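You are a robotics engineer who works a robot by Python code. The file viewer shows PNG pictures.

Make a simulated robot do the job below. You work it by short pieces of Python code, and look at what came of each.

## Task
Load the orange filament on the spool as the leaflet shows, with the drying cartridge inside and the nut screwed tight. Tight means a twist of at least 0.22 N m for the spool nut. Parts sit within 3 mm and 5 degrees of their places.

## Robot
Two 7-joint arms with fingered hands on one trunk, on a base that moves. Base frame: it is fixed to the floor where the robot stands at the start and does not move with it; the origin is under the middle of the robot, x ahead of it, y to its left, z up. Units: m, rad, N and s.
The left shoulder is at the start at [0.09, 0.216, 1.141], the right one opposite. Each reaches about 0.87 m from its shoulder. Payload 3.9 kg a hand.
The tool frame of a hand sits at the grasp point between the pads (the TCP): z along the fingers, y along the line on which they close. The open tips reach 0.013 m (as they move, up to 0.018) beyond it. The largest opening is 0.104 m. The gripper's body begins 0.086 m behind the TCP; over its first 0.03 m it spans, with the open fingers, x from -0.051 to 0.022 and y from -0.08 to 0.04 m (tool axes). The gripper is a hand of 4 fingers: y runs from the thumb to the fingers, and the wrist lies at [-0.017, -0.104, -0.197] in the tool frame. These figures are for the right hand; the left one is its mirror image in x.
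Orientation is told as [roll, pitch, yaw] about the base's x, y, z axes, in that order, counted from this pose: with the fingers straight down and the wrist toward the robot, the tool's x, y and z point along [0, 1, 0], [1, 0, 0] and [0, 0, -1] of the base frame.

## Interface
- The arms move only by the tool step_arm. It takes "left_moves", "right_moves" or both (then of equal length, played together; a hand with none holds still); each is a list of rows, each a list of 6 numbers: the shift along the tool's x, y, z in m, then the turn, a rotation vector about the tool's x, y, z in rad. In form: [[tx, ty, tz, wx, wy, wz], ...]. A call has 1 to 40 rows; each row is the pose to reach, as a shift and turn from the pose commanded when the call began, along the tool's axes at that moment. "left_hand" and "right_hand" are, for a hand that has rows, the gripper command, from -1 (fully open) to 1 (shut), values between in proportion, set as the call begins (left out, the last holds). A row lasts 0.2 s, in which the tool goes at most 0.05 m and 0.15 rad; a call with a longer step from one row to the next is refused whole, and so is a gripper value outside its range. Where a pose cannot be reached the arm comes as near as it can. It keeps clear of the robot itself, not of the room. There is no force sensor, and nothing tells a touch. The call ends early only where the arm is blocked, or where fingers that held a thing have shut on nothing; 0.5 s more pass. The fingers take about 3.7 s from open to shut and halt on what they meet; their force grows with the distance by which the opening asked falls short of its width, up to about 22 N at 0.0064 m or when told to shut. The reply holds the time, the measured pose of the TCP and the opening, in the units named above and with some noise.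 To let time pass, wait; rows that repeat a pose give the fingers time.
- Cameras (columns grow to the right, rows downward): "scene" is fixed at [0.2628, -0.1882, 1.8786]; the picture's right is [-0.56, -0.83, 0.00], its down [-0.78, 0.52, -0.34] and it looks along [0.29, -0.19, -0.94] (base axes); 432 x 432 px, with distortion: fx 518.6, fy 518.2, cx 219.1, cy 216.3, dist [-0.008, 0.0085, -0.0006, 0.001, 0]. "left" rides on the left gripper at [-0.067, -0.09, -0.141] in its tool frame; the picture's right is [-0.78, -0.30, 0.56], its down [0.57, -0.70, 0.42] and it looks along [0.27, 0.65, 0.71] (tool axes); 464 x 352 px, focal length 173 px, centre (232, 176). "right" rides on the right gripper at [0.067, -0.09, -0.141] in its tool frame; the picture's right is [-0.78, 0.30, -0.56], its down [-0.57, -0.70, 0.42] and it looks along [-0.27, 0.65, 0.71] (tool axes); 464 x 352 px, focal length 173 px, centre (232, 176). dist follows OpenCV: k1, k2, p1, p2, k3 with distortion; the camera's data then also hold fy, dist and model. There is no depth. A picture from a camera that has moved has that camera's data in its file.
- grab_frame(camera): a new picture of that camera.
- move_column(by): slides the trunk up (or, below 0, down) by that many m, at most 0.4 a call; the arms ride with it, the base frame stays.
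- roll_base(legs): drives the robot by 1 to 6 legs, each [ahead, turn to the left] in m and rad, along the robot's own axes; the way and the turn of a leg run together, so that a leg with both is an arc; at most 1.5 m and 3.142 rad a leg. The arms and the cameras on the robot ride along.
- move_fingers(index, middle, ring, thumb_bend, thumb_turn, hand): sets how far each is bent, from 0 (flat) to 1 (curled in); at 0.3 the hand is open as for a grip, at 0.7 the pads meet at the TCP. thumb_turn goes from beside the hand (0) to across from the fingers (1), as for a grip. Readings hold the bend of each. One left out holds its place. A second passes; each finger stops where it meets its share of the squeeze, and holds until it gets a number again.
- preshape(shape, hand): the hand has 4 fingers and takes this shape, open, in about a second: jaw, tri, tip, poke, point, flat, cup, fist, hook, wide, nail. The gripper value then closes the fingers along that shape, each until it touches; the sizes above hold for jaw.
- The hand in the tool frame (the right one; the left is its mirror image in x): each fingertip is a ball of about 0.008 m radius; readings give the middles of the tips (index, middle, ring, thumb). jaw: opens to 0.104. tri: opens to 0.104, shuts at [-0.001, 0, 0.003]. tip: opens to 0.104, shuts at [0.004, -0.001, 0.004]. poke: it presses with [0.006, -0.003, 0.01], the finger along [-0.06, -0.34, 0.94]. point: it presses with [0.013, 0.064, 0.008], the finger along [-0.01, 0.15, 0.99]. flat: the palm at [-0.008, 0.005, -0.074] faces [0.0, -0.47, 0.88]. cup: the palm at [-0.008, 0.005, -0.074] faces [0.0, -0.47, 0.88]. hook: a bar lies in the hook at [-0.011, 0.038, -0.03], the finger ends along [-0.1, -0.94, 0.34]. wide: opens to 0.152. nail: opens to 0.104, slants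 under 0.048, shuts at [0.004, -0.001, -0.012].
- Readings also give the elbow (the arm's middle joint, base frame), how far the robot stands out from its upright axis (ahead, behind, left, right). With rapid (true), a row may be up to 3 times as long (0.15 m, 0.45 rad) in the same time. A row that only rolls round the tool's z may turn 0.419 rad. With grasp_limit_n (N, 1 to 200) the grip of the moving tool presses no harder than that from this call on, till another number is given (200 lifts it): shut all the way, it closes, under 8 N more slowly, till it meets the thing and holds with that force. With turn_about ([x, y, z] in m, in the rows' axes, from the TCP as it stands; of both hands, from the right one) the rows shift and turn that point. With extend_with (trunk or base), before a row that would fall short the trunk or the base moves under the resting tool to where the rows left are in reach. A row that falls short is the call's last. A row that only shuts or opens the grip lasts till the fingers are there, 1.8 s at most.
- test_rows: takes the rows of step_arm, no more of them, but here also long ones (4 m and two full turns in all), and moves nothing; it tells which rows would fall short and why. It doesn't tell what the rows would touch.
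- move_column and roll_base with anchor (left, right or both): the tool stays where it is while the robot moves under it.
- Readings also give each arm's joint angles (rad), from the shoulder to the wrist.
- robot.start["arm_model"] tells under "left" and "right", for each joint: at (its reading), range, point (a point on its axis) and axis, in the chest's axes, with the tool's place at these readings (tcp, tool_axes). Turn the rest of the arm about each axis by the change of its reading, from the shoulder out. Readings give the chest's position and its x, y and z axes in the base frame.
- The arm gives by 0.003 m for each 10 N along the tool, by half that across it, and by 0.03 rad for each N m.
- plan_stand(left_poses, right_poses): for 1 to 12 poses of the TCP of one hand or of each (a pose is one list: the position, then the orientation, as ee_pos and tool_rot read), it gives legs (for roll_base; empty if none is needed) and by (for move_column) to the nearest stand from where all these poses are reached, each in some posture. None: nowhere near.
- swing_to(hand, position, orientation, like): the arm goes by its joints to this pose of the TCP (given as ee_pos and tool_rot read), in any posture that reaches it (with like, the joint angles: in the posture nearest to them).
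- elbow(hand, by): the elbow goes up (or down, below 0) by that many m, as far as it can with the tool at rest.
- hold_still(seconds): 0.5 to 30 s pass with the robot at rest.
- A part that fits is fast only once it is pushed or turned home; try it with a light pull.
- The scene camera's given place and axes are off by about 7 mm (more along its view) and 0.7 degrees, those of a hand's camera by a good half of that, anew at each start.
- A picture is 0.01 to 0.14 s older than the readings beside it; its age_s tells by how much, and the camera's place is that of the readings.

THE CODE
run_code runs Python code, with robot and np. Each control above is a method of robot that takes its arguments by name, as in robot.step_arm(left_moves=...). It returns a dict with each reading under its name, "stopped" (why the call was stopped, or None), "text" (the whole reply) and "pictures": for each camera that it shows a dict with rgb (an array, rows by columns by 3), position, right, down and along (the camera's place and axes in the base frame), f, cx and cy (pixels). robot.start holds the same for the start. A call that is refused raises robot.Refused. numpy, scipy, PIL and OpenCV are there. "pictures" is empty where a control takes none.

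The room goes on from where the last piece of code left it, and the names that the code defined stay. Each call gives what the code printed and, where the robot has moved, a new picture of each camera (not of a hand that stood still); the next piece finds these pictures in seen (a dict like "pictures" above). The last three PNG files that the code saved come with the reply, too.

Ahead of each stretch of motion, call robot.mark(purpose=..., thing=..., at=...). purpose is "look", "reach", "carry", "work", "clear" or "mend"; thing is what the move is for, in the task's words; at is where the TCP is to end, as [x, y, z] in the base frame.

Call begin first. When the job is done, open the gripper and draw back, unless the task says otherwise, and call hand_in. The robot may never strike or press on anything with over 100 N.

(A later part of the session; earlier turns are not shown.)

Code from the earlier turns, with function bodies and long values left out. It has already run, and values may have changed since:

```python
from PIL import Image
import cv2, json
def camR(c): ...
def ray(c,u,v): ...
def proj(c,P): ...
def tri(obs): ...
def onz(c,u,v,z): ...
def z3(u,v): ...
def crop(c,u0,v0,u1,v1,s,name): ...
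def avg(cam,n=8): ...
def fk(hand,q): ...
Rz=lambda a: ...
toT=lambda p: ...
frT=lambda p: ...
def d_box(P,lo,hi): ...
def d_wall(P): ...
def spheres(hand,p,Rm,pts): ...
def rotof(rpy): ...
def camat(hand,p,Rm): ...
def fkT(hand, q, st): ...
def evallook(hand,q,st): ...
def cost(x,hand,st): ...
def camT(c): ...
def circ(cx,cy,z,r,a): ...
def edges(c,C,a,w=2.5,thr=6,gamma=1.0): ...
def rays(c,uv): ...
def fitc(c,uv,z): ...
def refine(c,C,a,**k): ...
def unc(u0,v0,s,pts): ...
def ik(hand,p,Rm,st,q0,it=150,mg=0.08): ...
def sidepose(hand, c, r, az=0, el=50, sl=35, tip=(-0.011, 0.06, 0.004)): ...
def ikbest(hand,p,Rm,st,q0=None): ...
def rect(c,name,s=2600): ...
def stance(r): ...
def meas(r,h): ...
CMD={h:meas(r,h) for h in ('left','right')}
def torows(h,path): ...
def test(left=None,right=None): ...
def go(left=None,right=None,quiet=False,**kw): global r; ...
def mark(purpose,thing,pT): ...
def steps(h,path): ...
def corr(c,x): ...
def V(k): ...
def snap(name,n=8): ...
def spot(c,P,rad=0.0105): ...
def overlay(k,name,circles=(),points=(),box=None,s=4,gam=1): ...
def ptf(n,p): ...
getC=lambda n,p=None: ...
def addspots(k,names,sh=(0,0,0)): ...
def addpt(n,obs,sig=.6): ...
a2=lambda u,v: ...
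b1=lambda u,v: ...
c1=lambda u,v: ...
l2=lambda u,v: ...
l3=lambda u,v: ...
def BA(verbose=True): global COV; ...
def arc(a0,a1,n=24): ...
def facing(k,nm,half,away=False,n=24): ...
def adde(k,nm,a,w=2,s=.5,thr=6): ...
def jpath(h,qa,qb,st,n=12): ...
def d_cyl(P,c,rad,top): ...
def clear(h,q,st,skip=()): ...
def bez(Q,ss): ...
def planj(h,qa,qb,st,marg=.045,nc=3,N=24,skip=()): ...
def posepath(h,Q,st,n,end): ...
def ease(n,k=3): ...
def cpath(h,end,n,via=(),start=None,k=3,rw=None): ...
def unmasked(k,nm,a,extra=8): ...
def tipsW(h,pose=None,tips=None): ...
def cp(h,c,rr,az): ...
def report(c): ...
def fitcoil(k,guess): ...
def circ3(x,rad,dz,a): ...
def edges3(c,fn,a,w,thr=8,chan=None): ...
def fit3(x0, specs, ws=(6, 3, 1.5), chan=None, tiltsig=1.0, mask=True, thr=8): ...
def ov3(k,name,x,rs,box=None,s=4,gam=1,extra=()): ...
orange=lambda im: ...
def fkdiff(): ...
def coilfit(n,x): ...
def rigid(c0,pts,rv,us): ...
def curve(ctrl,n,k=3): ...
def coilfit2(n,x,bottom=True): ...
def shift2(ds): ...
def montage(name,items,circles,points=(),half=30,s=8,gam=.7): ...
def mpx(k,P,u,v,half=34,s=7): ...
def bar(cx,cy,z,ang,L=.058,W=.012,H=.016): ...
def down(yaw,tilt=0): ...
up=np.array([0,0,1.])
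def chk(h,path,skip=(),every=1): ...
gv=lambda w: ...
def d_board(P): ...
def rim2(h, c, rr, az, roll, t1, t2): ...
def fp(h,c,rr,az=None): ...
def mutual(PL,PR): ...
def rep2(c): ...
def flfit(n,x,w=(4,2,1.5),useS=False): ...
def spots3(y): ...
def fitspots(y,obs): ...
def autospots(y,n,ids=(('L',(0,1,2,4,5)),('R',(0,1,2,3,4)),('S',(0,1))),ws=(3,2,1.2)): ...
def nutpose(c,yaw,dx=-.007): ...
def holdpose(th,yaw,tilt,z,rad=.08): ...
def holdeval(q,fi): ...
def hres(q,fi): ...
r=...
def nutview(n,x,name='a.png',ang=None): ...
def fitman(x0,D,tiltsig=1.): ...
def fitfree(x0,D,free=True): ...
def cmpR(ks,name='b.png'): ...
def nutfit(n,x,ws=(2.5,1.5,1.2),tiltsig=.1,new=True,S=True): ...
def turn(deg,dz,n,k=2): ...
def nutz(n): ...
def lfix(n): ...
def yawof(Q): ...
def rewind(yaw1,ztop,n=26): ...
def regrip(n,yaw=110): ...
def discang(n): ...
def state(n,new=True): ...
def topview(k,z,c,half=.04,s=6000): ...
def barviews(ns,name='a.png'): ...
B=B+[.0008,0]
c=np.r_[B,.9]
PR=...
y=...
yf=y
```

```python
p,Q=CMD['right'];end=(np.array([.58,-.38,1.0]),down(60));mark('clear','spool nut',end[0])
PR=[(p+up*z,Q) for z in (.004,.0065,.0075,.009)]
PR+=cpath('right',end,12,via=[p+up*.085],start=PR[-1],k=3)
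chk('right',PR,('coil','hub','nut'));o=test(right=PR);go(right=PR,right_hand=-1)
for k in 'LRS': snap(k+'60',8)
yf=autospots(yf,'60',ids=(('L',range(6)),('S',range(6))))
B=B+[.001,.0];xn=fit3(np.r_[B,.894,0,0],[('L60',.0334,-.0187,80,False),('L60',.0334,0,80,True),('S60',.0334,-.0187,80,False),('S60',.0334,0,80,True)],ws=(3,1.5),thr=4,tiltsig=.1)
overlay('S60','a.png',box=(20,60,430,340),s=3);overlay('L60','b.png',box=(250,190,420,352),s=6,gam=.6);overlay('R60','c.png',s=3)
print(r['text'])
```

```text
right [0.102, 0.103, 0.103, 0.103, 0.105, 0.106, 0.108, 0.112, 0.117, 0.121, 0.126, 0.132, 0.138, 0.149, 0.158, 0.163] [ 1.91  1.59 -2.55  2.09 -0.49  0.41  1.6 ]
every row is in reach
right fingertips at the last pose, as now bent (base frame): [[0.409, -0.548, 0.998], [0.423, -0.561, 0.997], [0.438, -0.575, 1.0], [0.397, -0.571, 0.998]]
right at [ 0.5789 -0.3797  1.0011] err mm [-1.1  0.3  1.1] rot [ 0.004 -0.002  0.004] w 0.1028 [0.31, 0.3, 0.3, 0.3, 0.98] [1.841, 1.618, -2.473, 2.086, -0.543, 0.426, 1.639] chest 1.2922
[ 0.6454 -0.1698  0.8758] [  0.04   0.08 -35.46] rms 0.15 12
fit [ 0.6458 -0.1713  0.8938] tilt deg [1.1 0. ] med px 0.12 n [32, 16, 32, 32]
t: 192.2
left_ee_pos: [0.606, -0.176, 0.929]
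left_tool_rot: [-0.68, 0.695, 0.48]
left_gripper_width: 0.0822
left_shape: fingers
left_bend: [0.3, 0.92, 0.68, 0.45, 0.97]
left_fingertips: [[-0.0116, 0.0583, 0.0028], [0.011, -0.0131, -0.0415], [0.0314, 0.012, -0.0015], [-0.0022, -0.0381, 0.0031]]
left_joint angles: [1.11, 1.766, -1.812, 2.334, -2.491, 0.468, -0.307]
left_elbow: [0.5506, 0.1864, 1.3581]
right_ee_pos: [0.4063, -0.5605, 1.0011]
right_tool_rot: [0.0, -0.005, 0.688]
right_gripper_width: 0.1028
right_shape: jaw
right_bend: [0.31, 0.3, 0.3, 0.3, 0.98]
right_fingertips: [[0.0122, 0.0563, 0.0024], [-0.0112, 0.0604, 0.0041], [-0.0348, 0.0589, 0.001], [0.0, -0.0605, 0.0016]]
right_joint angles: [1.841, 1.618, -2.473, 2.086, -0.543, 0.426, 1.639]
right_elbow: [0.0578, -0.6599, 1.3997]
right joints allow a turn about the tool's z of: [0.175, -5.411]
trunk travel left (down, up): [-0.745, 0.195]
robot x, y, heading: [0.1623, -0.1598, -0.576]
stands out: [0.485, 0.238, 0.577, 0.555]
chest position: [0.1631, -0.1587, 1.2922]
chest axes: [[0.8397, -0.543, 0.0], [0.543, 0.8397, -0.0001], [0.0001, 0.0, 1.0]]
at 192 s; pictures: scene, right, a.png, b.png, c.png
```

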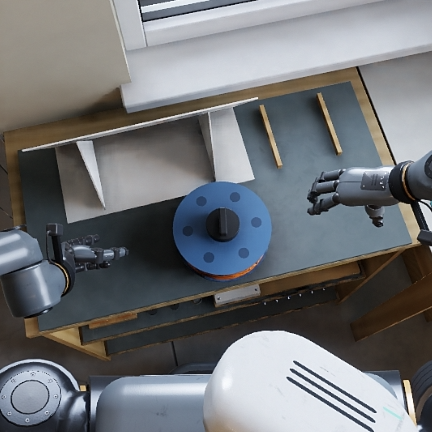

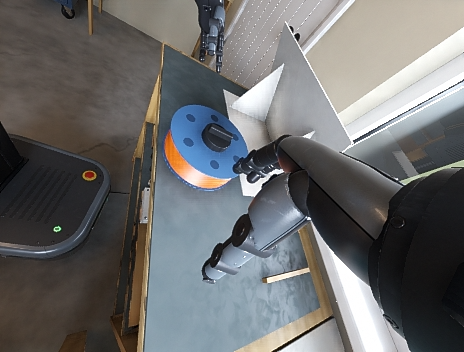

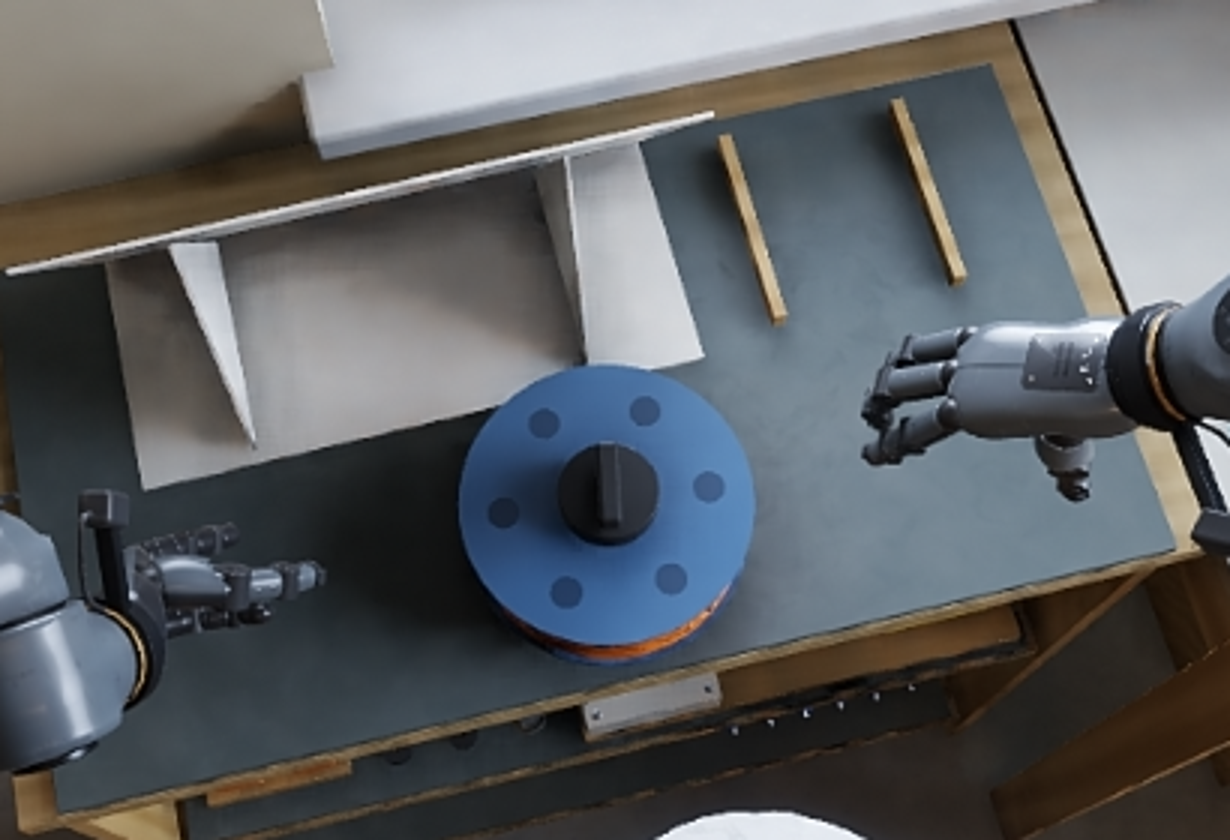

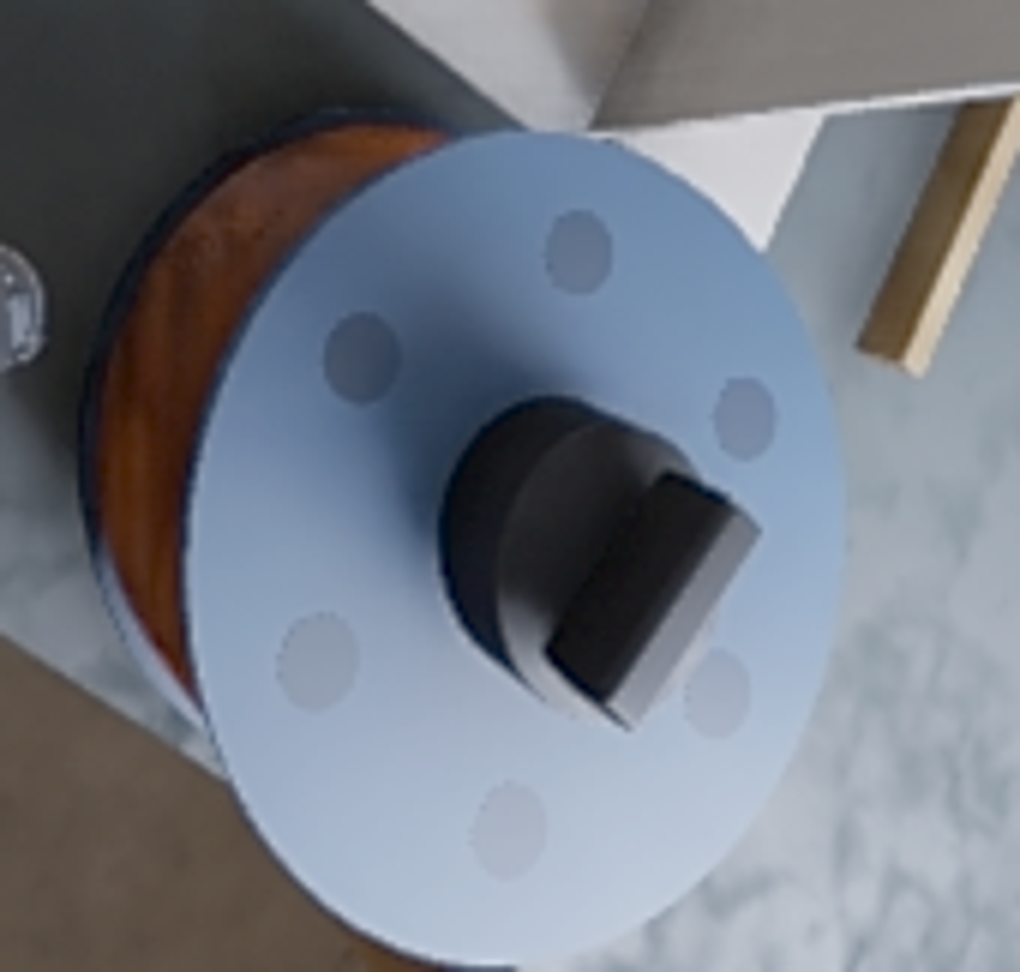

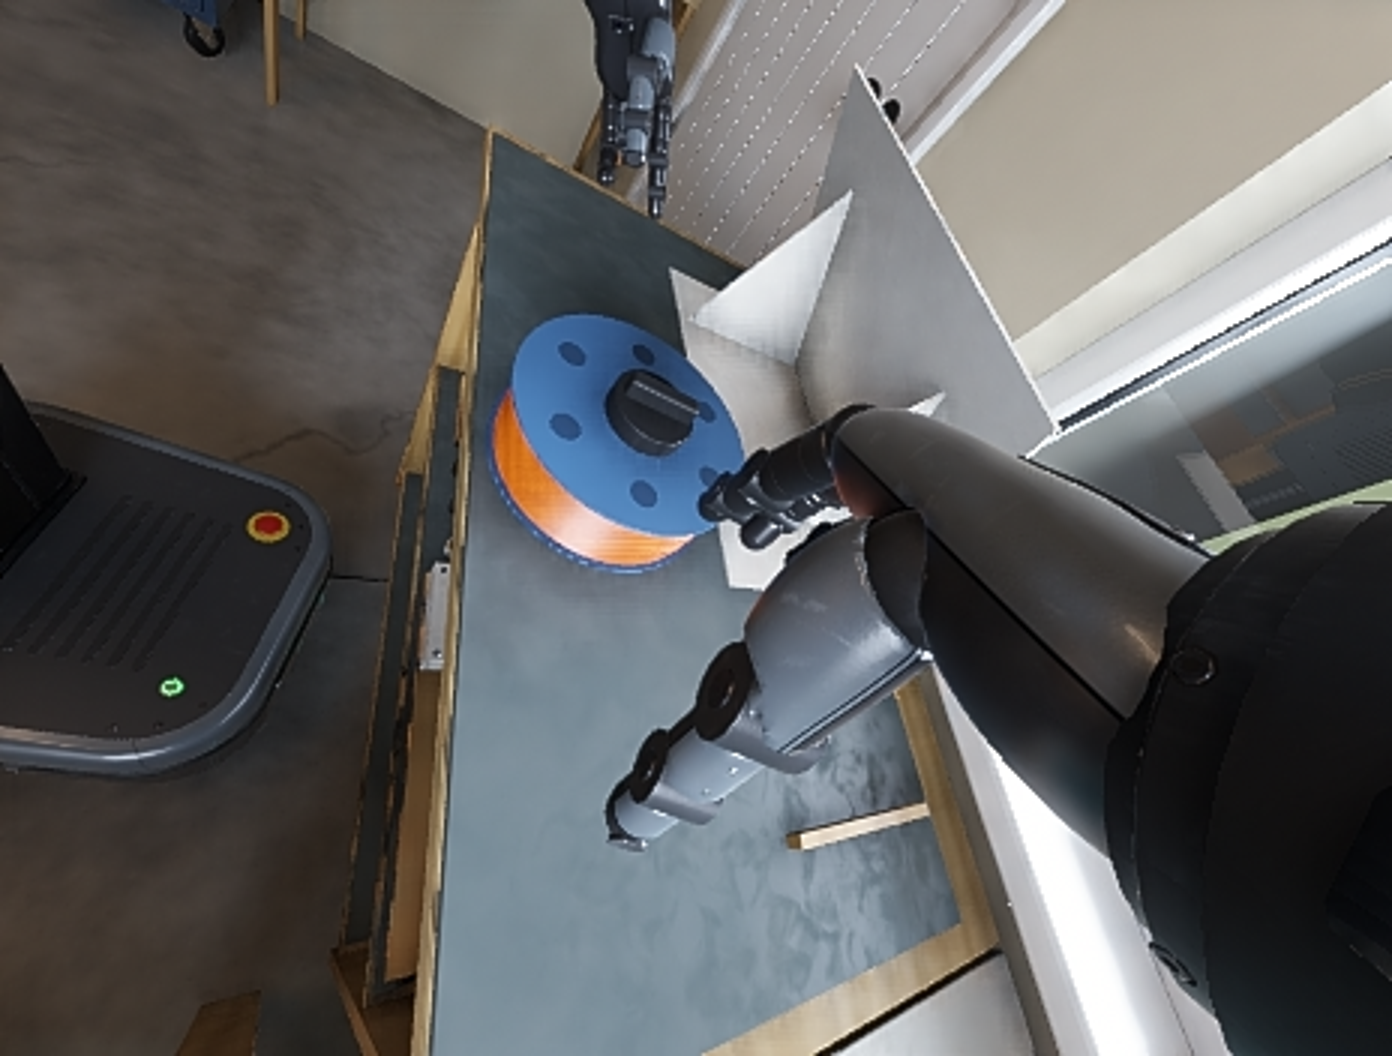

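```python
p,Q=CMD['left'];end=(p+[0,.02,.05],Q);mark('clear','spool',end[0]);go(left=cpath('left',end,7,k=2),left_hand=-1)
snap('S61');print(autospots(yf,'61',ids=(('S',range(6)),)))
Image.fromarray(np.hstack([topview(k,.9098,xn[:2],.05,5000) for k in ('S56','S60','S61')])).save('a.png')
```

```text
left at [0.6279 0.07   0.9803] err mm [-2.1  0.   0.3] rot [-0.001 -0.     0.001] w 0.0948 [0.31, 0.3, 0.3, 0.34, 0.97] [1.161, 2.002, -1.81, 2.386, -2.103, 0.407, -0.738] chest 1.2921
[ 0.6457 -0.1698  0.8763] [  0.01  -0.13 -35.39] rms 0.02 6
[ 0.6457 -0.1698  0.8763  0.0001 -0.0023 -0.6176]
at 194 s; pictures: scene, left, a.png
```

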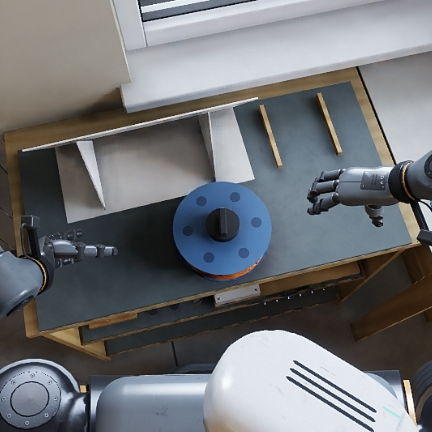

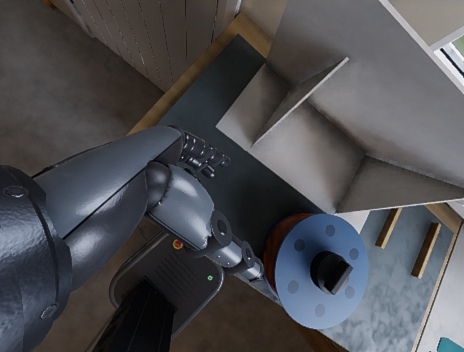

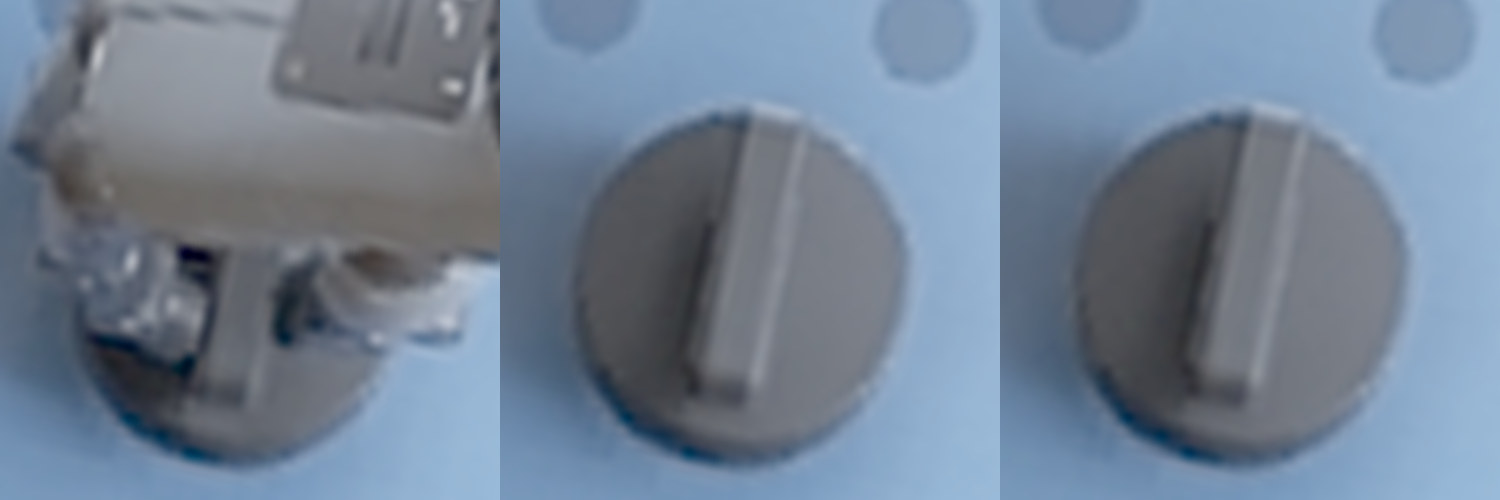

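Request:
hand_in()

```text
Handed in.
```

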